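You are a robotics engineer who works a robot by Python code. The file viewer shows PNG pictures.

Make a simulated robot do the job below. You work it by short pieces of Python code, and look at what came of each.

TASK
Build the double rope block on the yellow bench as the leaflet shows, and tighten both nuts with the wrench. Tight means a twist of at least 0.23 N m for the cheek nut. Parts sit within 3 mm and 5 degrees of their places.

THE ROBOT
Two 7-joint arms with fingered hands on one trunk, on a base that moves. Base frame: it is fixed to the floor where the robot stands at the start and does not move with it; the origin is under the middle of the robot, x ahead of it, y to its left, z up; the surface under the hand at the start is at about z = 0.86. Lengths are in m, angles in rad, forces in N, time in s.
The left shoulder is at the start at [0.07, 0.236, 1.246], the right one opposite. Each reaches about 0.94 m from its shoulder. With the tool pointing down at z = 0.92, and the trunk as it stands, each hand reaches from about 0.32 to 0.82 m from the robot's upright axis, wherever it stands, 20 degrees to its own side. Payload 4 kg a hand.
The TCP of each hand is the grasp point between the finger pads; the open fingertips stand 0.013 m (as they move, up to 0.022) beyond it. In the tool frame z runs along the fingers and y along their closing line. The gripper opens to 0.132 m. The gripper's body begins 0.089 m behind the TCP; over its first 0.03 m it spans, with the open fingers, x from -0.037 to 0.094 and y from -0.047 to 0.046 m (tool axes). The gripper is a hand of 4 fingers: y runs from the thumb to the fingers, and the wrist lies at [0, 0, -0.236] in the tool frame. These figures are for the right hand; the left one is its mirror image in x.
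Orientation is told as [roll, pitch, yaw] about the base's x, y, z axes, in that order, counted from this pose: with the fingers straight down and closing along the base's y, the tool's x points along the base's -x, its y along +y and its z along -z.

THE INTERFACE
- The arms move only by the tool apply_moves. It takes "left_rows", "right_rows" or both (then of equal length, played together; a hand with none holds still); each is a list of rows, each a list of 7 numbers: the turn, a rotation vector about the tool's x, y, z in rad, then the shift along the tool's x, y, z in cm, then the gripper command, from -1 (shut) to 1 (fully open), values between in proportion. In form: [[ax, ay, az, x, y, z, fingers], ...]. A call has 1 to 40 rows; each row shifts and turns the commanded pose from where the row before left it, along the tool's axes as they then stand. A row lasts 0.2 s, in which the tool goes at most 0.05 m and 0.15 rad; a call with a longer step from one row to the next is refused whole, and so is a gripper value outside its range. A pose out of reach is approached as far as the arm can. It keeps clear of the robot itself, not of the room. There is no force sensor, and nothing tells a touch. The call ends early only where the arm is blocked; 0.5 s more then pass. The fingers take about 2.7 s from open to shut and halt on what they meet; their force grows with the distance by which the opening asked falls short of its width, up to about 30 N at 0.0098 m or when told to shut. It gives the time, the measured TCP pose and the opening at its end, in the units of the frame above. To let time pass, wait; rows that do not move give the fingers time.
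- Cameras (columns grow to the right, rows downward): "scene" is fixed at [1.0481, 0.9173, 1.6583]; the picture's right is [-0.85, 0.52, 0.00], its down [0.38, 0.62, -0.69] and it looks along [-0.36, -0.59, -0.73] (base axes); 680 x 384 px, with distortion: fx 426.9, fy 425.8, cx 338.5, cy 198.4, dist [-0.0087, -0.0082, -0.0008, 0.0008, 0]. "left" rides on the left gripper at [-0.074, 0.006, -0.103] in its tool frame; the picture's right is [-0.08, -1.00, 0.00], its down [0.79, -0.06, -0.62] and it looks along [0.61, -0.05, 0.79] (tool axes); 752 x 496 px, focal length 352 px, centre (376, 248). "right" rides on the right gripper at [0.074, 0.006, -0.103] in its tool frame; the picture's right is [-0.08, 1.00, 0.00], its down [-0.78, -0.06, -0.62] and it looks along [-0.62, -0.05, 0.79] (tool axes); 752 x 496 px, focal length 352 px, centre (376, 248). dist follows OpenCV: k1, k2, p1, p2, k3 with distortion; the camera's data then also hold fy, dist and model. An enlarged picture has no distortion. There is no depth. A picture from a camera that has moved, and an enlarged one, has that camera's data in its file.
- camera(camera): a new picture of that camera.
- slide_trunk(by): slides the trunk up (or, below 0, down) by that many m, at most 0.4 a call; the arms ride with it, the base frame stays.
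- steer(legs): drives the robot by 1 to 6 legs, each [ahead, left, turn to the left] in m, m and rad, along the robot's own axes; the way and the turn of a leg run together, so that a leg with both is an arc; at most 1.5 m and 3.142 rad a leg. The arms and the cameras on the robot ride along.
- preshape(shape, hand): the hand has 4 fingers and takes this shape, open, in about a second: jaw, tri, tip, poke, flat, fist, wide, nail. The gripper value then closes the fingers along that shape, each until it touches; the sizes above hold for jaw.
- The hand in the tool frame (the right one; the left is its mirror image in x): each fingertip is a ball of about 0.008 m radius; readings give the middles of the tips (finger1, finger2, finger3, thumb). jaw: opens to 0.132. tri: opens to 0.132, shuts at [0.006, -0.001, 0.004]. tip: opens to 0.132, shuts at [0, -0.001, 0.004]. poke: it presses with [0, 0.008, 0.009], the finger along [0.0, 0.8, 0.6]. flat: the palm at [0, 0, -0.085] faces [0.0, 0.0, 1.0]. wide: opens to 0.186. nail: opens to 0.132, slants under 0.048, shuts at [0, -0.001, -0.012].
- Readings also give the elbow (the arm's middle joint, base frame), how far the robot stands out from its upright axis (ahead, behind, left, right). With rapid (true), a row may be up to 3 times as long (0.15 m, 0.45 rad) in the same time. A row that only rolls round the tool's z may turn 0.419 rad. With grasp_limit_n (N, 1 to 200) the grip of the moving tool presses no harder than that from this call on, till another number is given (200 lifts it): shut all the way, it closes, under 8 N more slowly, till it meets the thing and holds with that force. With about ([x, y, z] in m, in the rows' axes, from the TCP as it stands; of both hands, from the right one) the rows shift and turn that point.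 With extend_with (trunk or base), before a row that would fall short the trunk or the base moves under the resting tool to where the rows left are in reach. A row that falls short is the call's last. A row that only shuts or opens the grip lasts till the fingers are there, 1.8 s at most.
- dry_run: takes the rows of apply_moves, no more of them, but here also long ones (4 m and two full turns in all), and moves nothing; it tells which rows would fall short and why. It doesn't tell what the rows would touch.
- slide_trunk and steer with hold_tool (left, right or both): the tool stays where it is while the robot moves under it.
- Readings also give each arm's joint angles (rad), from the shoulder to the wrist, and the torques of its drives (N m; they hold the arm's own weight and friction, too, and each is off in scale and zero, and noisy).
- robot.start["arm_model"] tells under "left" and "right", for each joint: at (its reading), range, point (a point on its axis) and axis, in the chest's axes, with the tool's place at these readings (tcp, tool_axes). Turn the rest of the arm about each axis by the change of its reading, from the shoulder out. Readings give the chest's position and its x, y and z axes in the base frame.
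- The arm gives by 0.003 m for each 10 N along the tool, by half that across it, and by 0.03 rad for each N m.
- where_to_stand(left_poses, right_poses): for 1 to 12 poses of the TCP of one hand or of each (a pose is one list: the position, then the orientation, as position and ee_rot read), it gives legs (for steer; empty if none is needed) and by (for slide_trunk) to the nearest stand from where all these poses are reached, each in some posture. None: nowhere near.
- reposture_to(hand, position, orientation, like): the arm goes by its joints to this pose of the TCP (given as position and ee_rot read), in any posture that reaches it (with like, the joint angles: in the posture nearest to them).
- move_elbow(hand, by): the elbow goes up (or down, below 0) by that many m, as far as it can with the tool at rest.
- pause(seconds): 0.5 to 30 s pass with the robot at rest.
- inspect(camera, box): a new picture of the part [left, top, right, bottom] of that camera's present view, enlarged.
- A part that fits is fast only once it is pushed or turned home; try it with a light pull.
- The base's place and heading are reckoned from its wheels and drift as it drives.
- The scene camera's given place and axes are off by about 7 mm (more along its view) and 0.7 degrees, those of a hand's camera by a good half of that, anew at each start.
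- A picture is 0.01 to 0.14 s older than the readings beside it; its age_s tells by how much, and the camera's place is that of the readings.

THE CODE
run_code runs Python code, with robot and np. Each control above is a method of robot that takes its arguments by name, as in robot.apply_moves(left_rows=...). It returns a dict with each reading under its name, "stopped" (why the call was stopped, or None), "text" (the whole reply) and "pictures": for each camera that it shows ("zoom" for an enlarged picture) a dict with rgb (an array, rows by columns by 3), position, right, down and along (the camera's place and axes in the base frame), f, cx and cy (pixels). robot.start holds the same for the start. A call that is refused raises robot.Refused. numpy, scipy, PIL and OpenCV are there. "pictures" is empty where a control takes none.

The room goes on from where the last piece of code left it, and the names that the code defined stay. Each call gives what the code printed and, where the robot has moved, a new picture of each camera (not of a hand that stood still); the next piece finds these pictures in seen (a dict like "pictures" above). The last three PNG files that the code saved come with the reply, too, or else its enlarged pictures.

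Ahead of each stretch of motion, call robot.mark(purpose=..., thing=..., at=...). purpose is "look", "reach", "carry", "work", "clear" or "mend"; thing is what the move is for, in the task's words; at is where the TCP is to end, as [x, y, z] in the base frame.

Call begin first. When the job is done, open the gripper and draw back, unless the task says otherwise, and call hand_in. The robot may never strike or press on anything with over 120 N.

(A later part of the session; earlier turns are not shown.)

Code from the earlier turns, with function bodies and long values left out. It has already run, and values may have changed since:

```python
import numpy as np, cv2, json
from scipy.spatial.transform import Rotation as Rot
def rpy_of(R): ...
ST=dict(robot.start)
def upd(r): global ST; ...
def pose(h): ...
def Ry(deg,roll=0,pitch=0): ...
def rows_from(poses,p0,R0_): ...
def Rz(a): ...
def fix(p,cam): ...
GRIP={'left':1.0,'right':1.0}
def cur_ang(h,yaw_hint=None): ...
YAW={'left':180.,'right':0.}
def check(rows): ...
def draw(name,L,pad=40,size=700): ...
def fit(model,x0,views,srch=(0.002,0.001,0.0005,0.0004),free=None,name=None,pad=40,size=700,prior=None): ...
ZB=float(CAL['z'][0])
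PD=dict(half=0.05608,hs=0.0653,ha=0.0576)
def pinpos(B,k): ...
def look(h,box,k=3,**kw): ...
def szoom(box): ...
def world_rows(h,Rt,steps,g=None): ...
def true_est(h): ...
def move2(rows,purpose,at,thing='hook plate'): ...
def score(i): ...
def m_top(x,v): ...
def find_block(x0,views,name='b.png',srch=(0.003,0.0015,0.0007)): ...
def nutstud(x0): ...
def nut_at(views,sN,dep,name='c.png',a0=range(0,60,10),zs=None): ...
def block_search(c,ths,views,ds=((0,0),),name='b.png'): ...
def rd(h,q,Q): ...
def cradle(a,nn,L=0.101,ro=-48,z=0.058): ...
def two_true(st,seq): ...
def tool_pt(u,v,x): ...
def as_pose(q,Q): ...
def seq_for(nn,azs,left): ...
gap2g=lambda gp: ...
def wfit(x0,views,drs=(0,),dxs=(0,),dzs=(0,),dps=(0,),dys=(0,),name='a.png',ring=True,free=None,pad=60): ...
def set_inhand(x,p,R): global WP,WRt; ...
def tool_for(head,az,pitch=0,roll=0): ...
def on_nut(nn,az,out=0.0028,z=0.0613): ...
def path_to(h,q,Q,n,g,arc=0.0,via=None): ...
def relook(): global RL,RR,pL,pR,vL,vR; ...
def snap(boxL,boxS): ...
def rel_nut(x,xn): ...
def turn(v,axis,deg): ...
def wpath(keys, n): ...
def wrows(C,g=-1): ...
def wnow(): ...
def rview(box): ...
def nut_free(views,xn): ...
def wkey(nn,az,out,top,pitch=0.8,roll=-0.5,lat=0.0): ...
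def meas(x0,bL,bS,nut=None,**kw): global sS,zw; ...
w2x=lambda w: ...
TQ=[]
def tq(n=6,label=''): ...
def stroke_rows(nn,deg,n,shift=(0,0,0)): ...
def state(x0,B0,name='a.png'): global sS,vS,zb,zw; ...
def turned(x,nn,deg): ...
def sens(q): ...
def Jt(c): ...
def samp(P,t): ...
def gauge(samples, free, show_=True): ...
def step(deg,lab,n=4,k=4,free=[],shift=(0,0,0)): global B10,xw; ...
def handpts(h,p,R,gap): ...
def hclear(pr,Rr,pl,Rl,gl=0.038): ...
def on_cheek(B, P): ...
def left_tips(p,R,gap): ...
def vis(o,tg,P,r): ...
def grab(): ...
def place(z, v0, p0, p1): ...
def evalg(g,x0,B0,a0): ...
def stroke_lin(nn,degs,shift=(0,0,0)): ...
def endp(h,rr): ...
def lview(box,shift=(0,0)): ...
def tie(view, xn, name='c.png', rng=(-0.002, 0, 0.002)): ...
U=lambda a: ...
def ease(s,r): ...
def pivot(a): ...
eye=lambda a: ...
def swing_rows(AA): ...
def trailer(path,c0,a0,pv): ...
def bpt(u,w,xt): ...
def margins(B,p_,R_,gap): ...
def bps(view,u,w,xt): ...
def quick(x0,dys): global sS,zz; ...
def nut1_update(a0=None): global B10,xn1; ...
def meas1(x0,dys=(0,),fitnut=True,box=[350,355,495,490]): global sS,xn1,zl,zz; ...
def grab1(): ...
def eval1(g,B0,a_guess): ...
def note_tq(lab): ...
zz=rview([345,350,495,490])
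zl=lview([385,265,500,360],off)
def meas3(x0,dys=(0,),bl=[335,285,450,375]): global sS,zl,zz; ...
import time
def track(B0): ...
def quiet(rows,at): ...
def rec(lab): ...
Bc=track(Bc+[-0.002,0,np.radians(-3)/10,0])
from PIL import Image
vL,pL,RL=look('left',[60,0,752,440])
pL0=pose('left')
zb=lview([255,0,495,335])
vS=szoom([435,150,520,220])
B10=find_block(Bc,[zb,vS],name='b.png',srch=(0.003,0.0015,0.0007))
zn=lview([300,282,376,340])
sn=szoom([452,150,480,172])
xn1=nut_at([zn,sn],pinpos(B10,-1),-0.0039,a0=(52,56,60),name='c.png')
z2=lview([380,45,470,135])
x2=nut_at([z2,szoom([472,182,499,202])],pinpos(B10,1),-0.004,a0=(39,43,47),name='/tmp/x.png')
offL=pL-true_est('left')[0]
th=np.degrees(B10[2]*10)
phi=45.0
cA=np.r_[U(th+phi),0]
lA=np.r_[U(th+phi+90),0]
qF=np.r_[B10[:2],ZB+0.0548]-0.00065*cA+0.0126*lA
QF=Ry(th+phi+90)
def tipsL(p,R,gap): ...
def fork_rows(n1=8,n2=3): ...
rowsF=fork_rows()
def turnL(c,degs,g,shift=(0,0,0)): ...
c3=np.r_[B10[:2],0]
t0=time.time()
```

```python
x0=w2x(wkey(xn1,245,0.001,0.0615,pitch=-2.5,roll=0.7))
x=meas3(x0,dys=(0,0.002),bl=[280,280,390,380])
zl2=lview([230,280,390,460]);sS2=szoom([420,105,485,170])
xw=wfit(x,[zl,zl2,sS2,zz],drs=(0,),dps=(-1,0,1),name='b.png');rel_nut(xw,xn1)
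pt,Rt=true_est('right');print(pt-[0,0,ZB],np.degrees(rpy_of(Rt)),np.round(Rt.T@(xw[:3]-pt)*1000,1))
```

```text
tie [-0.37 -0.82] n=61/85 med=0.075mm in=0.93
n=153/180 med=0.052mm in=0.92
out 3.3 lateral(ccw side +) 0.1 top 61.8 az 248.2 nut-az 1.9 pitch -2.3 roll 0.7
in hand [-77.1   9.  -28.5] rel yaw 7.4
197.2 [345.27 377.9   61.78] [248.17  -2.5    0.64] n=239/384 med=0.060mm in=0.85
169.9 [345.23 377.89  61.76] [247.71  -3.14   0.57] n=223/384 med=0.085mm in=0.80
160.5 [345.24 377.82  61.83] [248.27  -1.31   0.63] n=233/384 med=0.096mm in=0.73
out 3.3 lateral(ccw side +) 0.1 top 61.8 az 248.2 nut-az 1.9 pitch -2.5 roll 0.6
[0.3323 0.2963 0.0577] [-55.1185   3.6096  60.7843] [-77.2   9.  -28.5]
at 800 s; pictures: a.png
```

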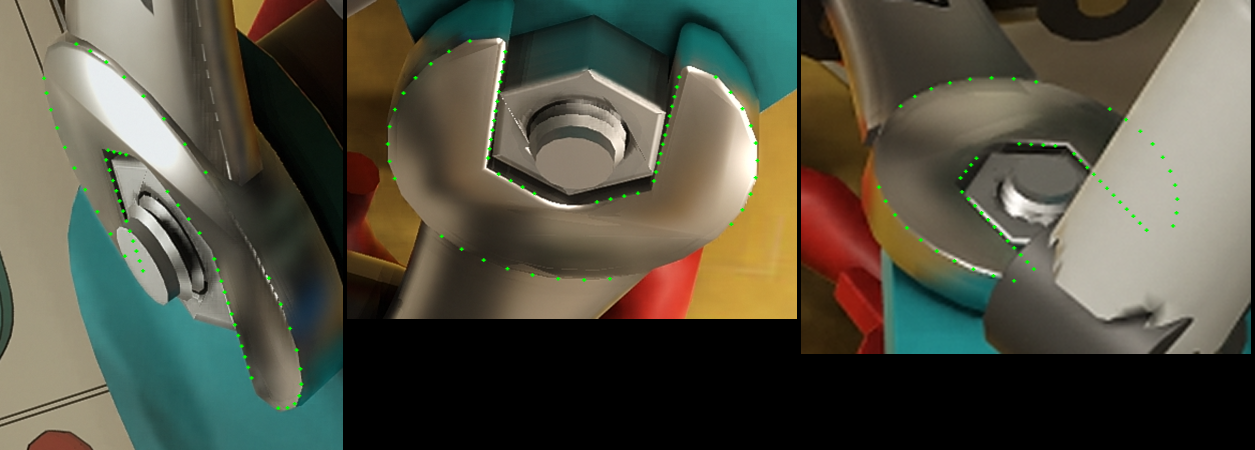

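```python
pt,Rt=true_est('right');p,R=pose('right');az=248.2
piv=np.r_[xw[:2]+0.079*U(az)+0.0085*U(az+90),0];sl=0.010*np.r_[U(az),np.tan(np.radians(2.5))]+0.0004*np.r_[U(az-90),0]
poses=[]
for f in (0.12,0.38,0.66,0.88,1.0):
    Z=Rz(np.radians(2.5*f));poses.append((*rd('right',piv+Z@(pt-piv)+sl*f,Z@Rt),-1))
rr=rows_from(poses,p,R);Z=Rz(np.radians(2.5));prN,RrN=piv+Z@(pt-piv)+sl,Z@Rt
for a in (0,10,20): print(a,hclear(prN,RrN,c3+Rz(np.radians(a))@(qF-c3),Rz(np.radians(a))@QF,0.11),hclear(prN,RrN,c3+Rz(np.radians(a))@(qF-c3),Rz(np.radians(a))@QF,0.095))
rowsF=fork_rows();rr=rr+[[0,0,0,0,0,0,-1.0]]*(len(rowsF)-len(rr))
rows={'left_rows':[[float(a) for a in w] for w in rowsF],'right_rows':[[float(a) for a in w] for w in rr]}
d=check(rows);print(d)
if 'every row' in d:
    move2(rows,'reach',endp('left',rowsF),'cheek');GRIP['left']=gap2g(0.110);YAW['left']=cur_ang('left',122)[2]
    print(ST['left_fingertips'],ST['right_fingertips']);ptl,Rtl=true_est('left');print(np.round((ptl+offL-qF)*1000,1),np.degrees(rpy_of(Rtl)))
    print([np.round(ptl+offL+Rtl@np.array(t)-[0,0,ZB],4) for t in ST['left_fingertips']])
    Image.fromarray(robot.inspect(camera='scene',box=[400,100,550,220])['pictures']['zoom']['rgb']).save('a.png')
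```

```text
0 (9, 57, 31) (13, 57, 31)
10 (8, 57, 19) (11, 57, 19)
20 (4, 57, 7) (8, 57, 7)
every row is in reach
left [0.3492 0.4493 0.9161] [  0.11   0.23 122.1 ] gap 0.1087 q [1.393, 0.257, -1.904, 1.403, -1.164, -0.11, 0.136] elb [0.2306, 0.6812, 1.3435]
right [0.3256 0.2912 0.9191] [-54.95   3.72  63.83] gap 0.0002 q [1.023, 0.26, -2.199, 1.705, 0.757, -1.834, -1.499] elb [0.1796, 0.0874, 1.2238]
t 802.9 stopped None chest [-0.1694, 0.3828, 1.4149] base [-0.1747, 0.3835, 0.008]
[[-0.0233, 0.062, 0.0056], [-0.0001, 0.0623, 0.006], [0.0231, 0.0626, 0.0066], [-0.0003, -0.0636, 0.0042]] [[0.0229, 0.0006, 0.0037], [0.0006, 0.0078, 0.0074], [-0.0225, -0.0007, 0.0041], [0.0001, -0.0011, 0.002]]
[-0.9 -0.6  0.5] [  0.1146   0.2292 121.5178]
[array([0.2856, 0.4328, 0.0497]), array([0.2975, 0.4129, 0.0494]), array([0.3093, 0.3929, 0.0489]), array([0.4047, 0.4789, 0.0509])]
at 803 s; pictures: scene, right, left, a.png
```

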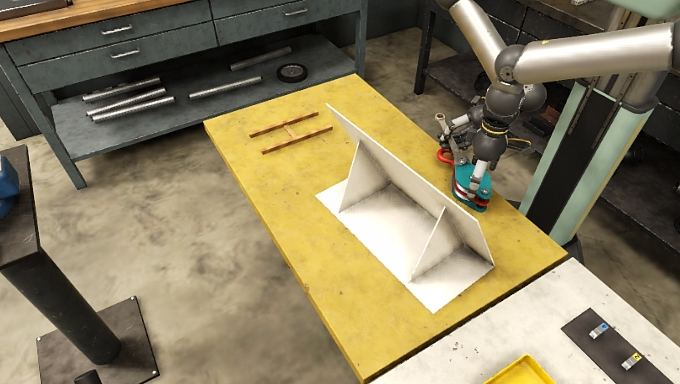

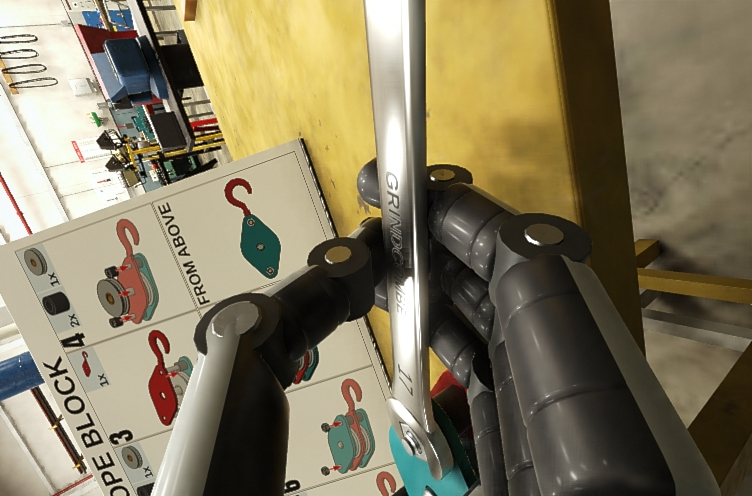

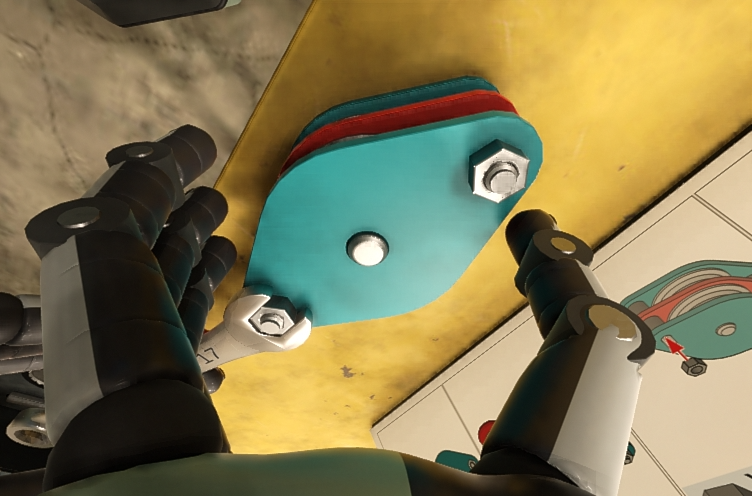

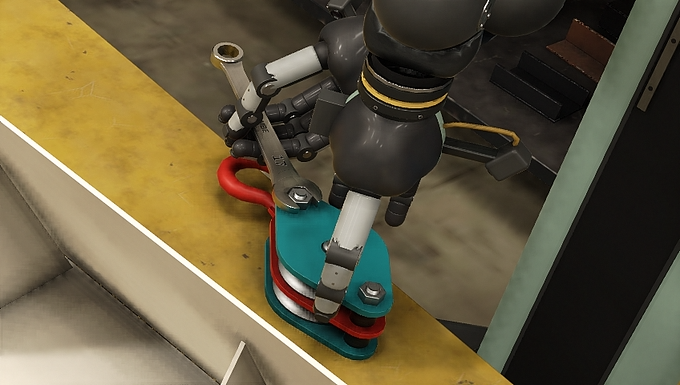

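```python
vS=szoom([435,150,520,220]);Bs=find_block(B10,[vS],name=None)
zb=lview([215,95,565,345]);Bl=find_block(Bs,[zb],name='b.png')
zn=lview([235,295,305,350]);xa=nut_at([zn],pinpos(Bl,-1),-0.0040,a0=(52,56,60),name='c.png');print('nut 1 rel',(np.degrees(xa[4]*10-Bl[2]*10))%60)
ptl,Rtl=true_est('left')
# left hand's place relative to the block as its own camera sees it
pl_=pL+(pose('left')[0]-pL0[0]);print(np.round(np.array([on_cheek(Bl,pl_+Rtl@np.array(t)) for t in ST['left_fingertips']])*1000,1))
sS2=szoom([425,105,485,170]);zl=lview([195,270,325,380]);zl['position']=zl['position']+np.r_[Bs[:2]-Bl[:2],0]
xw=wfit(xw,[zl,sS2],dys=(0,0.002),name='a.png');rel_nut(xw,xn1)
pt,Rt=true_est('right');print(np.round(Rt.T@(xw[:3]-pt)*1000,1),'rel yaw %.1f'%((np.degrees(xw[3]*10-rpy_of(Rt)[2]))%360-180))
L=tq(3,'E0');_=gauge(TQ[:3]+TQ[-13:],['home','8','16','homeC','homeD'])
```

```text
block [358.5 435.1] -14.0 n=103/152 med=0.124mm in=0.67
block [359.6 436.6] -14.3 n=143/152 med=0.164mm in=0.61
nut [345.5 382.4] top over stud top -3.95 ang 54.1 n=75/85 med=0.039mm in=0.95
nut 1 rel 8.418314964127163
[[-31.3  74.1  78.5 105.4]
 [-23.2  66.5  57.1 109. ]
 [-16.2  66.6  37.9 117.2]
 [-10.8  61.7  33.5  33.5]]
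71.9 [344.11 377.3   61.7 ] [248.37  -2.36   0.55] n=127/192 med=0.119mm in=0.66
71.2 [344.11 377.32  61.67] [248.42  -2.62   0.36] n=131/192 med=0.113mm in=0.63
out 4.0 lateral(ccw side +) -1.0 top 61.7 az 248.4 nut-az 1.7 pitch -2.4 roll 0.5
[-87.3   6.6 -26.5] rel yaw 5.1
E0 first [15.28 -3.47  7.54  8.69  0.85 -0.31 -0.21] mean [14.743 -3.83   7.367  8.923  0.843 -0.187 -0.193] sd [0.152 0.19  0.366 0.165 0.026 0.017 0.024]
masses [ 2.54  0.97  0.73  1.25 -0.03  0.07] chi2 68.4 n 112
home F tang 0.08+-0.15 radial -0.90 up 0.40 -> T 0.01
8 F tang 0.12+-0.14 radial -0.24 up -0.01 -> T 0.01
16 F tang 0.16+-0.14 radial -0.06 up 0.07 -> T 0.01
homeC F tang 0.08+-0.15 radial -1.09 up 0.24 -> T 0.01
C20a F tang 0.90+-0.57 radial -0.67 up -0.41 -> T 0.08
C20b F tang 0.34+-0.57 radial -0.23 up -0.09 -> T 0.03
C42a F tang 1.92+-0.63 radial -0.70 up -0.46 -> T 0.17
C42b F tang 1.52+-0.63 radial -0.14 up -0.26 -> T 0.13
homeD F tang 0.08+-0.15 radial -0.53 up 0.24 -> T 0.01
D0 F tang 2.39+-0.60 radial -0.46 up -0.10 -> T 0.21
D1 F tang 2.74+-0.58 radial 0.76 up 0.31 -> T 0.24
D2 F tang 3.34+-0.58 radial 1.66 up 0.16 -> T 0.29
Pa F tang 2.24+-0.59 radial 1.73 up -0.55 -> T 0.20
Pb F tang 2.22+-0.59 radial 1.26 up 0.02 -> T 0.20
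Dend F tang 0.72+-0.46 radial -0.24 up -0.01 -> T 0.06
E0 F tang 1.04+-0.46 radial -0.55 up 0.45 -> T 0.09
at 804 s; pictures: scene, b.png, c.png, a.png
```

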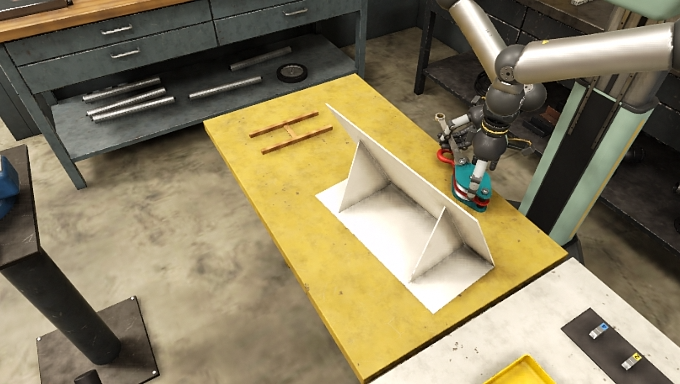

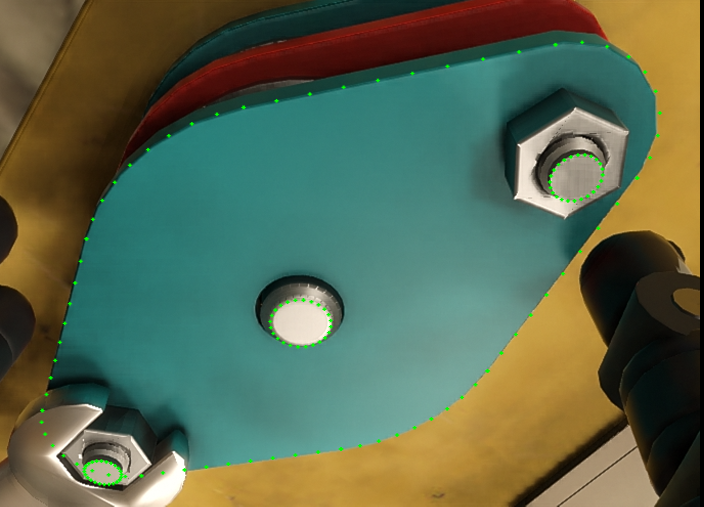

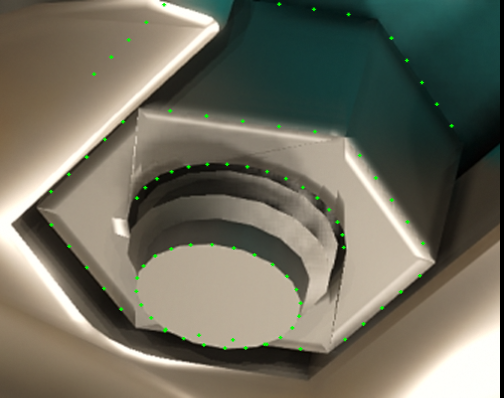

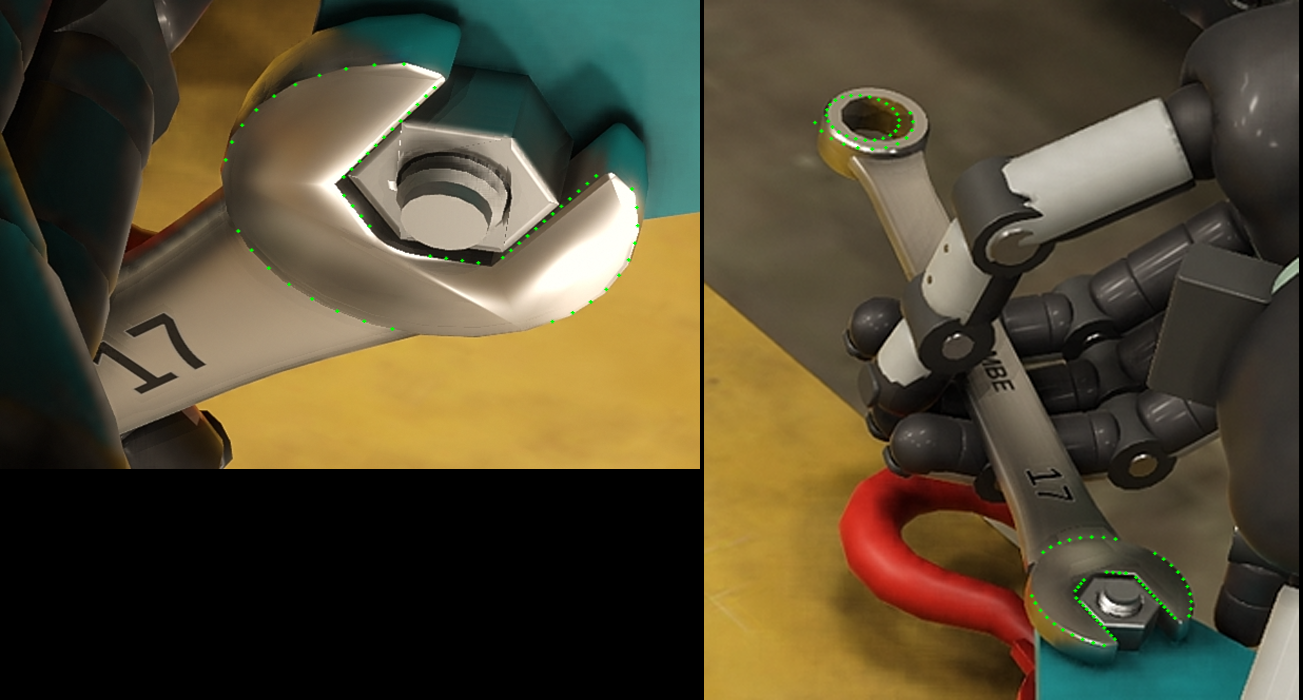

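```python
r1=robot.inspect(camera='left',box=[235,295,305,350]);r2=robot.inspect(camera='left',box=[235,295,305,350])
print([k for k in r1.keys()]);print(r1.get('right_joint torques'),r2.get('right_joint torques'))
for k in range(2):
    t0=time.time();x,i=fit(m_top,Bl,[zb],free=[0,1,2],srch=(0.003,0.001));print(time.time()-t0,x,i)
import io,contextlib
def qgauge():
    with contextlib.redirect_stdout(io.StringIO()):
        S=TQ[:3]+TQ[15:];x=gauge(S,['home','8','16','homeC','homeD'])
    return x[13+3*(len(S)-1):]
t0=time.time();print(qgauge(),time.time()-t0)
```

```text
['stopped', 'text', '9.02 times; it has an f, cx and cy of its own', 'pictures']
None None
0.2072155475616455 [ 0.3596  0.4367 -0.025   0.    ] n=143/152 med=0.172mm in=0.56
0.14310431480407715 [ 0.3596  0.4367 -0.025   0.    ] n=143/152 med=0.172mm in=0.56
[ 1.0416 -0.5467  0.4474] 0.05383753776550293
at 804 s; pictures: 2995_zoom.png, 2996_zoom.png
```

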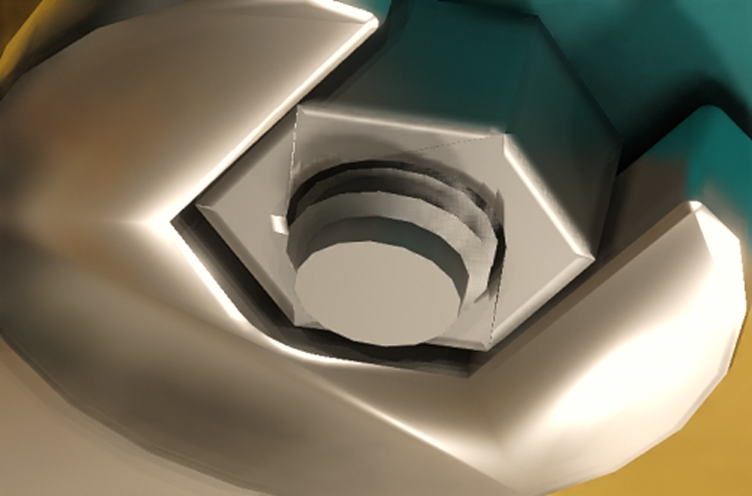

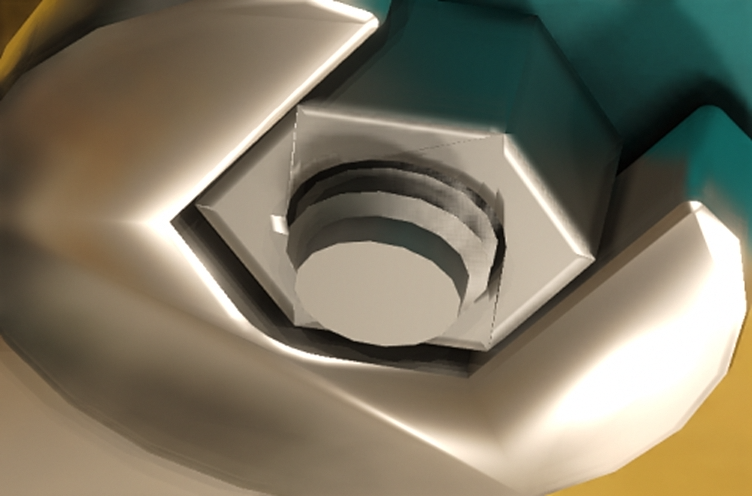

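```python
LOG2=[];ptl,Rtl=true_est('left');cdir=-Rtl[:,1].copy();cdir[2]=0
th0=np.degrees(Bs[2]*10);pivL=Bs[:2]+0.015*U(th0+90)-offL[:2]
xa0=xa.copy();rel0=(np.degrees(xa[4]*10-Bl[2]*10))%60;h0=xa0[:2]+0.090*U(248.4);Bq=Bl.copy();relq=rel0
def wrapn(x0):
    m=nutstud([x0[0],x0[1],x0[2]+x0[3],x0[3],x0[4]]);return lambda x,v:m([x[0],x[1],x[2]+x[3],x[3],x[4]],v)
def stepmeas(Bq,relq,dh,lab):
    rec(lab);ft=ST['right_fingertips'];zb=lview([205,85,575,355]);zn=lview([215,280,325,365]);best=[]
    for f in (0.15,0.55,0.95):
        Z=Rz(np.radians(dh*f))[:2,:2];pv=Bq[:2]+0.015*U(np.degrees(Bq[2]*10)+90)
        y,i=fit(m_top,np.r_[pv+Z@(Bq[:2]-pv),Bq[2]+np.radians(dh*f)/10,0],[zb],free=[0,1,2],srch=(0.003,0.001));best.append((score(i),y,i))
    _,B,iB=max(best,key=lambda a:a[0]);best=[]
    for d in (1,6):
        x0=np.array([*(pinpos(B,-1)+xa0[:2]-pinpos(Bl,-1)),xa0[2],xa0[3],B[2]+np.radians(relq-d)/10]);y,i=fit(wrapn(x0),x0,[zn],free=[0,1,4],srch=(0.001,0.0004));best.append((score(i),y,i))
    _,xn,iN=max(best,key=lambda a:a[0]);r_=(np.degrees(xn[4]*10-B[2]*10)-rel0+30)%60-30+rel0
    da=(np.degrees(xn[4]*10-xa0[4]*10)+30)%60-30;wind=(xn[:2]+0.090*U(248.4+da)-h0)@U(338.4);F=qgauge()
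    LOG2.append((ST['t'],B,xn,zb,zn,ft,ST['left_fingertips']))
    print(lab,'t',ST['t'],'block',np.round(B[:2]*1000,1),'%.1f'%np.degrees(B[2]*10),iB,'| nut rel %.1f'%r_,iN,'| wind %.1f'%(wind*1000),'F',np.round(F,2),'T %.2f'%(F[0]*0.09),'thumb',ft[3],'left',[t[1] for t in ST['left_fingertips']])
    return B,r_,wind,F[0]
gF=gap2g(0.093)
lr=turnL(pivL,[0,0,1.5,2,2,1.5],gF,shift=0.0027*cdir);lr[0][6]=gap2g(0.101)
pl,Rl=pose('left');pt,Rt=true_est('left');c_=np.r_[pivL,0];cs=np.cumsum([0,0.5,1.5,2,2,1]);poses=[]
for a,f,g_ in zip(cs,(0.6,1,1,1,1,1),(0.101,0.093,0.093,0.093,0.093,0.093)):
    Z=Rz(np.radians(a));poses.append((*rd('left',c_+Z@(pt+0.0027*f*cdir-c_),Z@Rt),gap2g(g_)))
lr=[[float(a) for a in w] for w in rows_from(poses,pl,Rl)];assert 'every row' in check({'left_rows':lr})
quiet({'left_rows':lr},endp('left',lr));tot=7;k=1
Bq,relq,wind,F=stepmeas(Bq,relq,7,'E1')
def ok(): return relq>-3.6 and F<4.3 and wind<0.007 and ST['right_fingertips'][3][1]>-0.009
while ok() and tot<21:
    k+=1;lr=[[float(a) for a in w] for w in turnL(pivL,[1.75,1.75],gF)];quiet({'left_rows':lr},endp('left',lr));tot+=3.5
    Bq,relq,wind,F=stepmeas(Bq,relq,3.5,'E%d'%k)
upd(robot.pause(seconds=0.5));rec('Ez');print('hand turned',tot,'last',qgauge())
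pr,Rr=pose('right');un=float(np.clip(wind+0.0012,0.002,0.008))
rr=world_rows('right',Rr,[np.r_[U(338.4)*un*f,0] for f in (0.4,0.4,0.2)],-1)
rows={'left_rows':[[0,0,0,0,0,0,gap2g(g_)] for g_ in (0.097,0.105,0.112)],'right_rows':[[float(a) for a in w] for w in rr]}
move2(rows,'clear',endp('right',rr),'cheek nut');GRIP['left']=gap2g(0.112);YAW['left']=cur_ang('left',122+tot)[2]
Bq,relq,wind,F=stepmeas(Bq,relq,-1,'Eu');tq(3,'Eu2')
_=gauge(TQ[:3]+TQ[15:],['home','8','16','homeC','homeD'])
draw('a.png',[(l[4],wrapn(l[2])(l[2],l[4])[0]) for l in LOG2],60,260)
```

```text
E1 t 806.1 block [360.4 436.3] -8.1 n=73/152 med=0.271mm in=0.33 | nut rel 12.0 n=43/85 med=0.150mm in=0.67 | wind 21.8 F [ 8.9   3.31 -0.18] T 0.80 thumb [0.0001, -0.0071, 0.0045] left [0.0448, 0.0516, 0.0582, -0.0469]
hand turned 7 last [7.453  0.1977 0.4405]
left [0.3526 0.4501 0.9159] [  0.    -0.06 128.86] gap 0.1099 q [1.379, 0.251, -1.881, 1.381, -1.183, -0.12, 0.237] elb [0.2285, 0.6814, 1.3382]
right [0.3336 0.2883 0.9189] [-55.     3.72  63.94] gap 0.0002 q [1.016, 0.276, -2.176, 1.695, 0.754, -1.812, -1.518] elb [0.1782, 0.08, 1.2232]
t 809.9 stopped None chest [-0.1703, 0.3826, 1.415] base [-0.1747, 0.3835, 0.008]
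Eu t 809.9 block [360.1 436.3] -9.4 n=70/152 med=0.266mm in=0.37 | nut rel 16.9 n=45/85 med=0.164mm in=0.60 | wind 26.3 F [ 1.32 -0.15  0.51] T 0.12 thumb [-0.0004, -0.0034, 0.0018] left [0.0638, 0.064, 0.0658, -0.0654]
Eu2 first [15.18 -3.25  7.4   9.28  0.9  -0.32 -0.15] mean [14.923 -3.163  7.447  8.633  0.857 -0.28  -0.21 ] sd [0.253 0.335 0.224 0.296 0.021 0.042 0.016]
masses [ 2.57  0.91  0.76  1.25 -0.05  0.09] chi2 91.4 n 140
home F tang 0.08+-0.15 radial -1.03 up 0.37 -> T 0.01
8 F tang 0.11+-0.14 radial -0.38 up -0.08 -> T 0.01
16 F tang 0.16+-0.14 radial -0.21 up 0.01 -> T 0.01
homeC F tang 0.08+-0.15 radial -1.23 up 0.19 -> T 0.01
C20a F tang 1.02+-0.57 radial -0.79 up -0.44 -> T 0.09
C20b F tang 0.46+-0.57 radial -0.35 up -0.13 -> T 0.04
C42a F tang 2.11+-0.62 radial -0.79 up -0.50 -> T 0.19
C42b F tang 1.71+-0.62 radial -0.23 up -0.30 -> T 0.15
homeD F tang 0.08+-0.15 radial -0.68 up 0.23 -> T 0.01
D0 F tang 2.40+-0.59 radial -0.63 up -0.13 -> T 0.21
D1 F tang 2.81+-0.57 radial 0.60 up 0.27 -> T 0.25
D2 F tang 3.45+-0.57 radial 1.50 up 0.10 -> T 0.30
Pa F tang 2.38+-0.58 radial 1.58 up -0.62 -> T 0.21
Pb F tang 2.36+-0.58 radial 1.11 up -0.05 -> T 0.21
Dend F tang 0.84+-0.45 radial -0.39 up -0.13 -> T 0.07
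E0 F tang 1.16+-0.45 radial -0.69 up 0.33 -> T 0.10
E1 F tang 9.04+-0.58 radial 3.34 up -0.28 -> T 0.80
Ez F tang 7.53+-0.58 radial 0.23 up 0.38 -> T 0.66
Eu F tang 1.34+-0.58 radial -0.14 up 0.49 -> T 0.12
Eu2 F tang 0.86+-0.44 radial -0.25 up 0.29 -> T 0.08
at 814 s; pictures: scene, right, left, a.png
```

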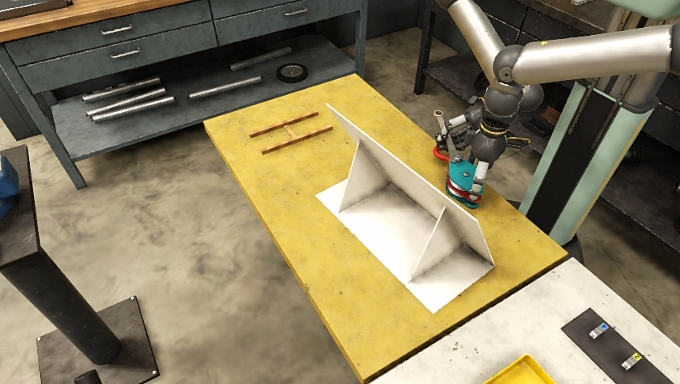

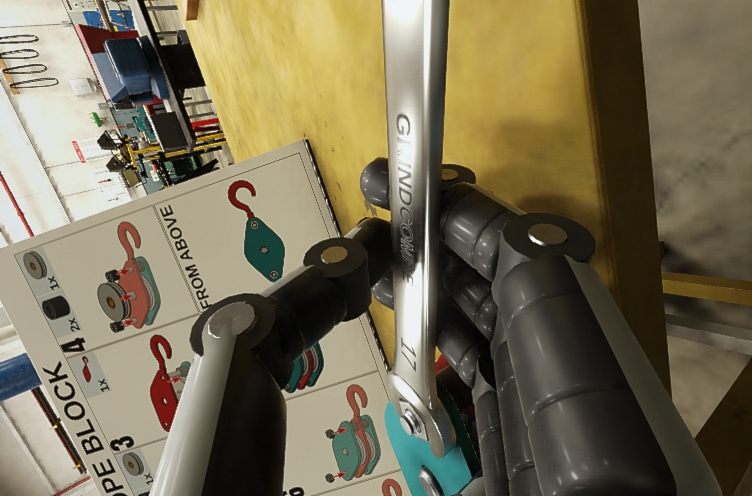

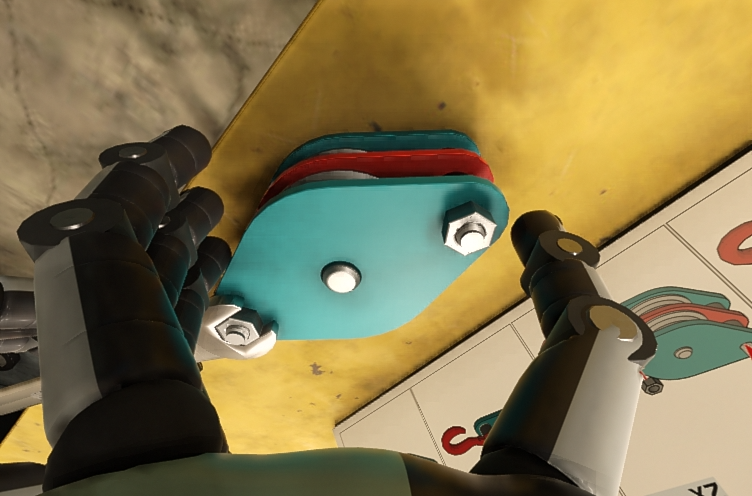

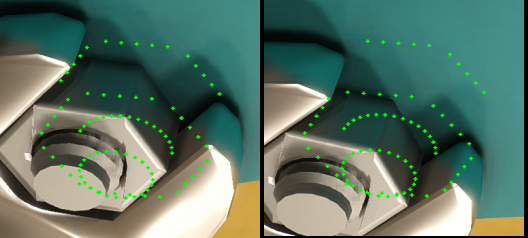

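```python
vS=szoom([430,140,520,220]);B10=block_search(Bs[:2],(-12,-8,-4),[vS],ds=[(dx,dy) for dx in (-0.004,0.002,0.008) for dy in (-0.004,-0.010,-0.016)],name='b.png')
zb=lview([195,120,535,370]);Bl=block_search(B10[:2],(np.degrees(B10[2]*10),),[zb],ds=[(0,0),(0.002,0.002),(-0.002,0.002)],name='c.png')
zn=lview([205,298,275,358]);xa=nut_at([zn],pinpos(Bl,-1),-0.0040,name='a.png');print('nut 1 rel',(np.degrees(xa[4]*10-Bl[2]*10))%60)
z2=lview([430,190,510,265]);x2=nut_at([z2],pinpos(Bl,1),-0.004,name='/tmp/x.png');print('nut 2 rel',(np.degrees(x2[4]*10-Bl[2]*10))%60)
l=LOG2[0];Be=block_search(Bl[:2],(-12,-8,-4),[l[3]],ds=[(dx,dy) for dx in (-0.004,0,0.004) for dy in (-0.004,0,0.004)],name='/tmp/y.png')
xe=nut_at([l[4]],pinpos(Be,-1),-0.0040,name='/tmp/z.png');print('nut 1 rel under load',(np.degrees(xe[4]*10-Be[2]*10))%60)
```

```text
block [358.8 431.5] -12.9 n=51/152 med=0.292mm in=0.37
block [364.3 433.6] -9.7 n=56/152 med=0.234mm in=0.43
nut [354.9 377.1] top over stud top -4.47 ang 24.0 n=31/85 med=0.053mm in=0.94
nut 1 rel 33.691101309708166
nut [373.6 489.5] top over stud top -2.91 ang 36.8 n=10/85 med=0.018mm in=0.90
nut 2 rel 46.53598680077104
block [357.  431.6] -7.4 n=141/152 med=0.231mm in=0.47
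nut [349.1 375.7] top over stud top -4.05 ang 59.1 n=77/85 med=0.033mm in=0.95
nut 1 rel under load 6.456040864307653
at 829 s; pictures: x.png, y.png, z.png
```

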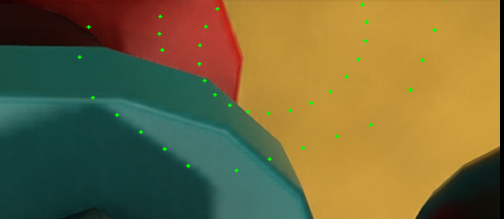

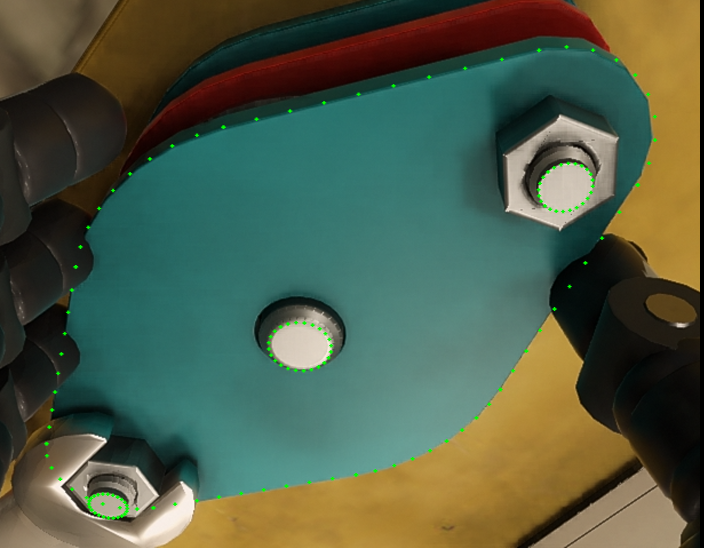

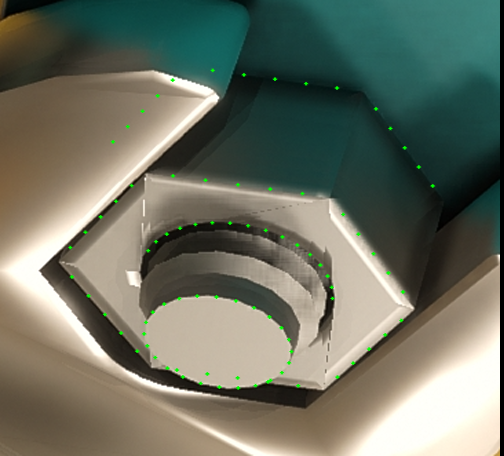

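```python
a=robot.inspect(camera='scene',box=[400,100,550,220])['pictures']['zoom']['rgb']
b=robot.camera(camera='left')['pictures']['left']['rgb'];c=robot.camera(camera='right')['pictures']['right']['rgb']
Image.fromarray(a).save('a.png');Image.fromarray(b).save('b.png');Image.fromarray(c).save('c.png')
```

```text
at 833 s; pictures: a.png, b.png, c.png
```

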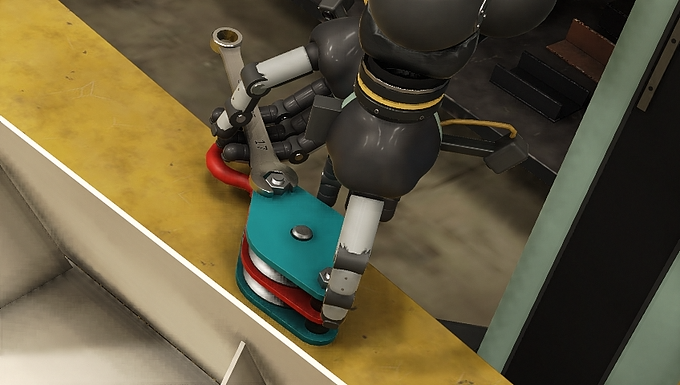

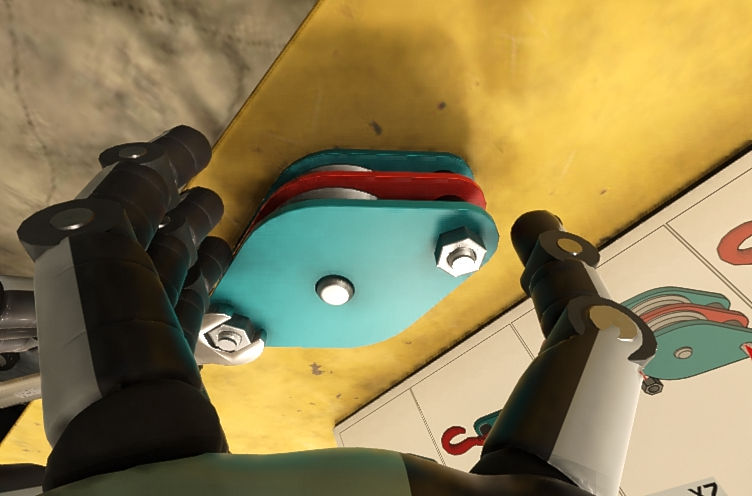

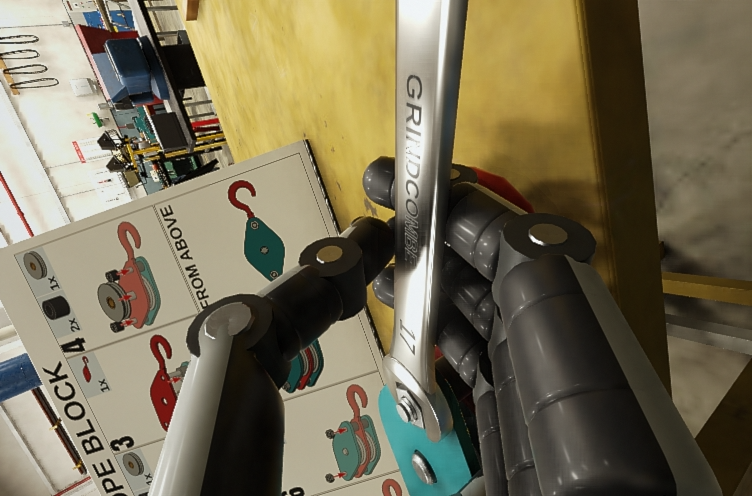

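```python
print(vS['rgb'].shape,{k:(np.round(v,4) if k!='rgb' else 0) for k,v in vS.items() if k not in('cam','rgb') and not isinstance(v,(str,dict))})
vl=place(fix(dict(seen['left'],rgb=b),'left'),vL,pL0,pose('left'))
def upv(v,k=3):
    import cv2
    w=dict(v);w['rgb']=cv2.resize(v['rgb'],None,fx=k,fy=k,interpolation=cv2.INTER_CUBIC);w['f']=v['f']*k;w['cx']=(v['cx']+0.5)*k-0.5;w['cy']=(v['cy']+0.5)*k-0.5
    if 'fy' in v: w['fy']=v['fy']*k
    return w
def onz(v,u,w,z):
    d=v['along']+v['right']*(u-v['cx'])/v['f']+v['down']*(w-v['cy'])/v['f'];return v['position']+d*(z-v['position'][2])/d[2]
for nm,v,pts in (('now',vl,[(338,295),(464,264),(227,343)]),('814',place(fix(seen['left'],'left'),vL,pL0,pose('left')),[(342,281),(470,240),(236,337)])):
    A=onz(v,*pts[0],ZB+PD['ha']);N2=onz(v,*pts[1],ZB+PD['hs']);N1=onz(v,*pts[2],ZB+PD['hs']);d=N2-N1
    tt=np.arctan2(-d[0],d[1]);print(nm,np.round(A[:2],4),np.round(N1[:2],4),np.round(N2[:2],4),np.linalg.norm(d),np.degrees(tt))
    Bx=find_block(np.r_[A[:2],tt/10,0],[upv(v)],name='b.png' if nm=='now' else None)
    pl_=pL+(pose('left')[0]-pL0[0]);Rtl=true_est('left')[1];print(np.round(np.array([on_cheek(Bx,pl_+Rtl@np.array(t)) for t in ST['left_fingertips']])*1000,1))
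    if nm=='now': Bnow=Bx
pt,Rt=true_est('right');print(pt-[0,0,ZB],[np.round(pt+Rt@np.array(t)-[0,0,ZB],4) for t in ST['right_fingertips']])
print(ST['left_fingertips'],ST['right_fingertips'])
```

```text
(385, 680, 3) {'position': array([1.0523, 0.9175, 1.6541]), 'right': array([-0.8503,  0.5263, -0.0011]), 'down': array([ 0.382 ,  0.6157, -0.6891]), 'along': array([-0.362 , -0.5864, -0.7246]), 'f': np.float64(2045.0), 'cx': np.float64(-314.8), 'cy': np.float64(280.0), 'age_s': np.float64(0.077), '_f': array([[[13.6748, 12.1655,  7.5498],
        [13.6748, 12.1244,  7.4833],
        [13.4907, 11.9583,  7.2111],
        ...,
        [ 6.0828,  5.7446,  5.4772],
        [ 6.3246,  6.    ,  5.6569],
        [ 6.245 ,  5.9161,  5.5678]],

       [[13.8564, 12.3288,  7.746 ],
        [13.8564, 12.3693,  7.746 ],
        [13.7477, 12.2474,  7.6158],
        ...,
        [ 6.0828,  5.831 ,  5.4772],
        [ 6.245 ,  5.9161,  5.5678],
        [ 6.1644,  5.831 ,  5.4772]],

       [[13.784 , 12.2882,  7.4833],
        [13.8203, 12.3288,  7.6158],
        [13.8564, 12.3693,  7.6811],
        ...,
        [ 6.1644,  5.831 ,  5.4772],
        [ 6.1644,  5.831 ,  5.5678],
        [ 6.1644,  5.831 ,  5.5678]],

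       ...,

       [[14.6969, 14.3178, 13.6015],
        [14.6969, 14.2829, 13.5647],
        [14.6969, 14.2478, 13.5277],
        ...,
        [ 4.2426,  4.2426,  3.873 ],
        [ 4.2426,  4.1231,  4.    ],
        [ 4.    ,  3.873 ,  3.7417]],

       [[14.7309, 14.3527, 13.6015],
        [14.6969, 14.2829, 13.5277],
        [14.6287, 14.2127, 13.4536],
        ...,
        [ 4.4721,  4.4721,  4.1231],
        [ 4.3589,  4.3589,  4.1231],
        [ 4.2426,  4.1231,  4.    ]],

       [[14.6287, 14.2478, 13.5277],
        [14.6969, 14.3178, 13.5647],
        [14.6629, 14.2478, 13.4536],
        ...,
        [ 4.2426,  4.2426,  3.873 ],
        [ 4.4721,  4.3589,  4.1231],
        [ 4.1231,  4.    ,  3.7417]]], shape=(385, 680, 3), dtype=float32)}
now [0.3704 0.4133] [0.3487 0.3607] [0.3897 0.4649] 0.11193235418232099 -21.468213860564248
block [369.5 411.9] -20.9 n=142/152 med=0.212mm in=0.45
[[-37.5  80.3  87.6 107.3]
 [-23.   65.8  65.3 103.4]
 [-11.8  57.5  42.6 105.3]
 [-11.5  83.7  28.2  28.2]]
814 [0.3663 0.4209] [0.3495 0.3675] [0.3823 0.4733] 0.11080868297262626 -17.20820780566941
block [366.5 419.8] -17.1 n=132/152 med=0.193mm in=0.52
[[-33.7  76.5  83.2 105.2]
 [-21.2  64.   61.1 103.7]
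 [-11.4  58.7  39.  108. ]
 [-10.   78.2  26.7  26.7]]
[0.3351 0.2844 0.0576] [array([0.326 , 0.2623, 0.0552]), array([0.3355, 0.2832, 0.0469]), array([0.3486, 0.3033, 0.0515]), array([0.3376, 0.2829, 0.0583])]
[[-0.0225, 0.0638, 0.0039], [-0.0001, 0.064, 0.0057], [0.0229, 0.0651, 0.0053], [-0.0002, -0.0662, 0.0031]] [[0.0237, 0.0022, 0.0038], [0.0002, 0.0083, 0.0069], [-0.0233, 0.0018, 0.0056], [0.0003, -0.0022, 0.002]]
at 833 s; pictures: b.png
```

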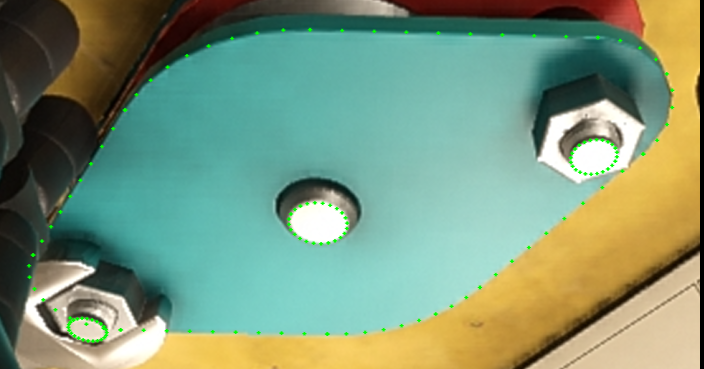

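```python
pl,Rl=pose('left');pr,Rr=pose('right');ptl,Rtl=true_est('left');cdir=-Rtl[:,1].copy();cdir[2]=0
steps=[-0.0012*cdir+[0,0.001,0.003],np.array([0,0.002,0.008]),np.array([0.003,0.005,0.012]),np.array([0.004,0.006,0.011]),np.array([0.003,0.004,0.006])]
gs=[0.118,0.120,0.118,0.11,0.10];q=ptl.copy()
for s_,g_ in zip(steps,gs): q=q+s_;print(hclear(*true_est('right'),q,Rtl,g_),end=' ')
lr=[[float(a) for a in w] for w in world_rows('left',Rl,steps,0)]
for w,g_ in zip(lr,gs): w[6]=gap2g(g_)
rr=[[float(a) for a in w] for w in world_rows('right',Rr,[[0,0,0.0008],[0,0,0.0007],[0,0,0],[0,0,0],[0,0,0]],-1)]
move2({'left_rows':lr,'right_rows':rr},'clear',endp('left',lr),'block');GRIP['left']=gap2g(0.10)
print(ST['right_fingertips'])
vS=szoom([430,140,520,220]);v2=szoom([400,100,550,220]);Image.fromarray(v2['rgb']).save('a.png')
```

```text
(8, 57, 19) (5, 54, 31) (6, 54, 31) (14, 54, 30) (22, 54, 29) left [0.3615 0.4682 0.9562] [  0.06   0.06 129.2 ] gap 0.0985 q [1.443, 0.314, -1.843, 1.449, -1.244, -0.086, 0.246] elb [0.2295, 0.6987, 1.3651]
right [0.333  0.2879 0.9202] [-55.06   3.67  63.83] gap 0.0002 q [1.021, 0.278, -2.178, 1.702, 0.752, -1.817, -1.515] elb [0.177, 0.0802, 1.223]
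t 835.1 stopped None chest [-0.1696, 0.3843, 1.4144] base [-0.1746, 0.3835, 0.008]
[[0.0228, -0.0003, 0.0037], [-0.0002, 0.0071, 0.0065], [-0.0228, -0.0034, 0.0032], [0.0003, -0.0022, 0.002]]
at 835 s; pictures: scene, left, a.png
```

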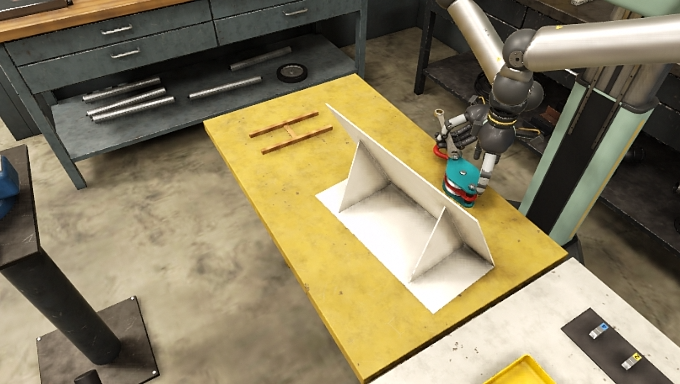

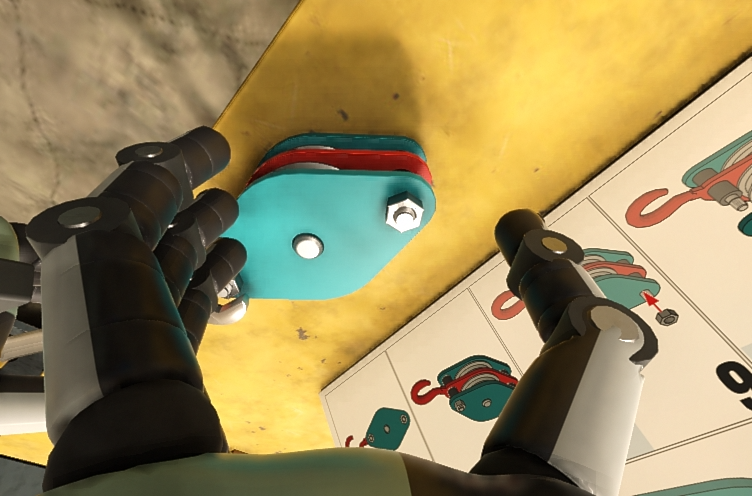

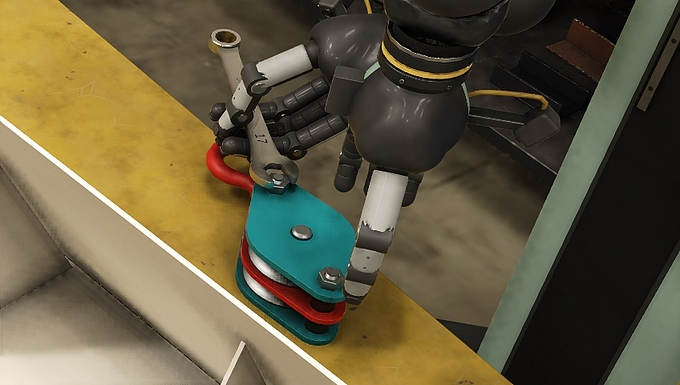

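```python
B10=block_search(Bnow[:2],(-21,),[vS],ds=[(0,0),(0,-0.002),(0.002,0)],name=None)
sS=szoom([425,105,485,170]);sH=szoom([436,148,474,176]);vr=robot.camera(camera='right')['pictures']['right']
Image.fromarray(sS['rgb']).save('a.png');Image.fromarray(vr['rgb']).save('b.png');Image.fromarray(sH['rgb']).save('c.png')
```

```text
block [367.5 409.2] -21.0 n=123/152 med=0.248mm in=0.48
at 838 s; pictures: a.png, b.png, c.png
```

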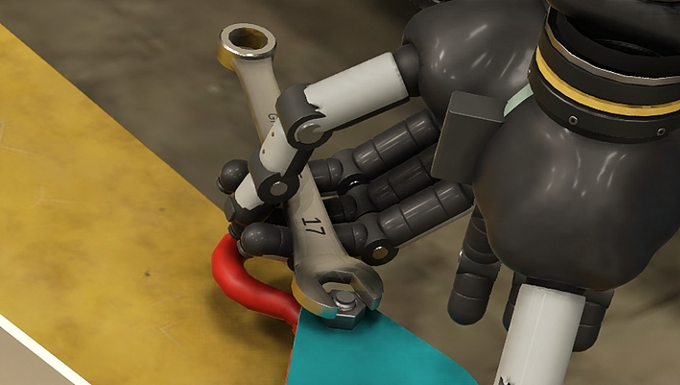

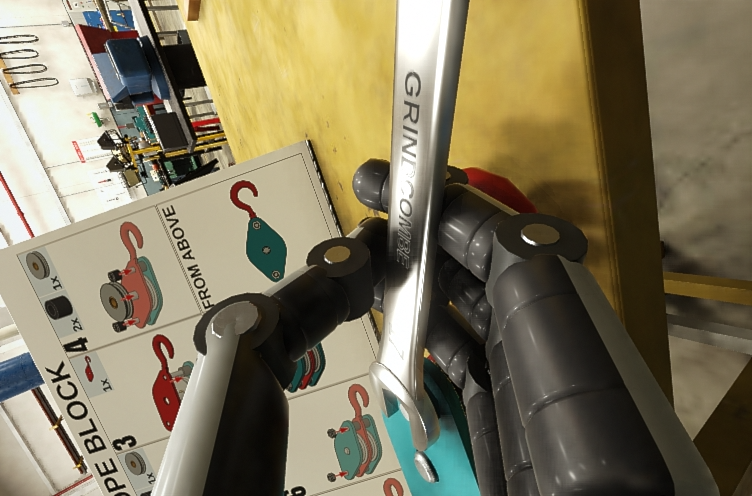

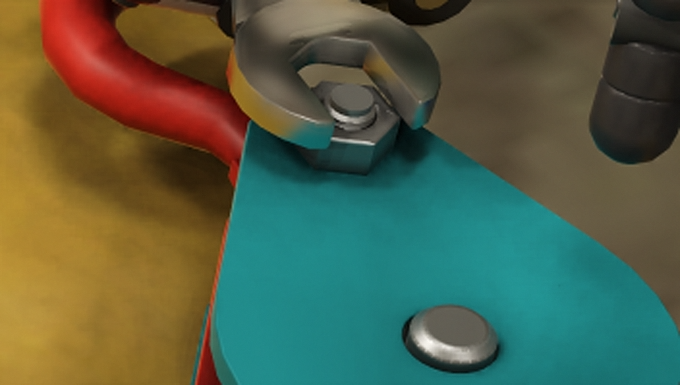

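```python
r=robot.camera(camera='right');vr2=r['pictures']['right'];print(r['text'][:100])
A_=vr['rgb'][0:496,300:520];B_=vr2['rgb'][0:496,300:520]
Image.fromarray(np.hstack([A_,B_,np.clip(np.abs(A_.astype(int)-B_)*3,0,255).astype(np.uint8)])).resize((1320,992)).save('a.png')
```

```text
taken
at 840 s; pictures: a.png
```

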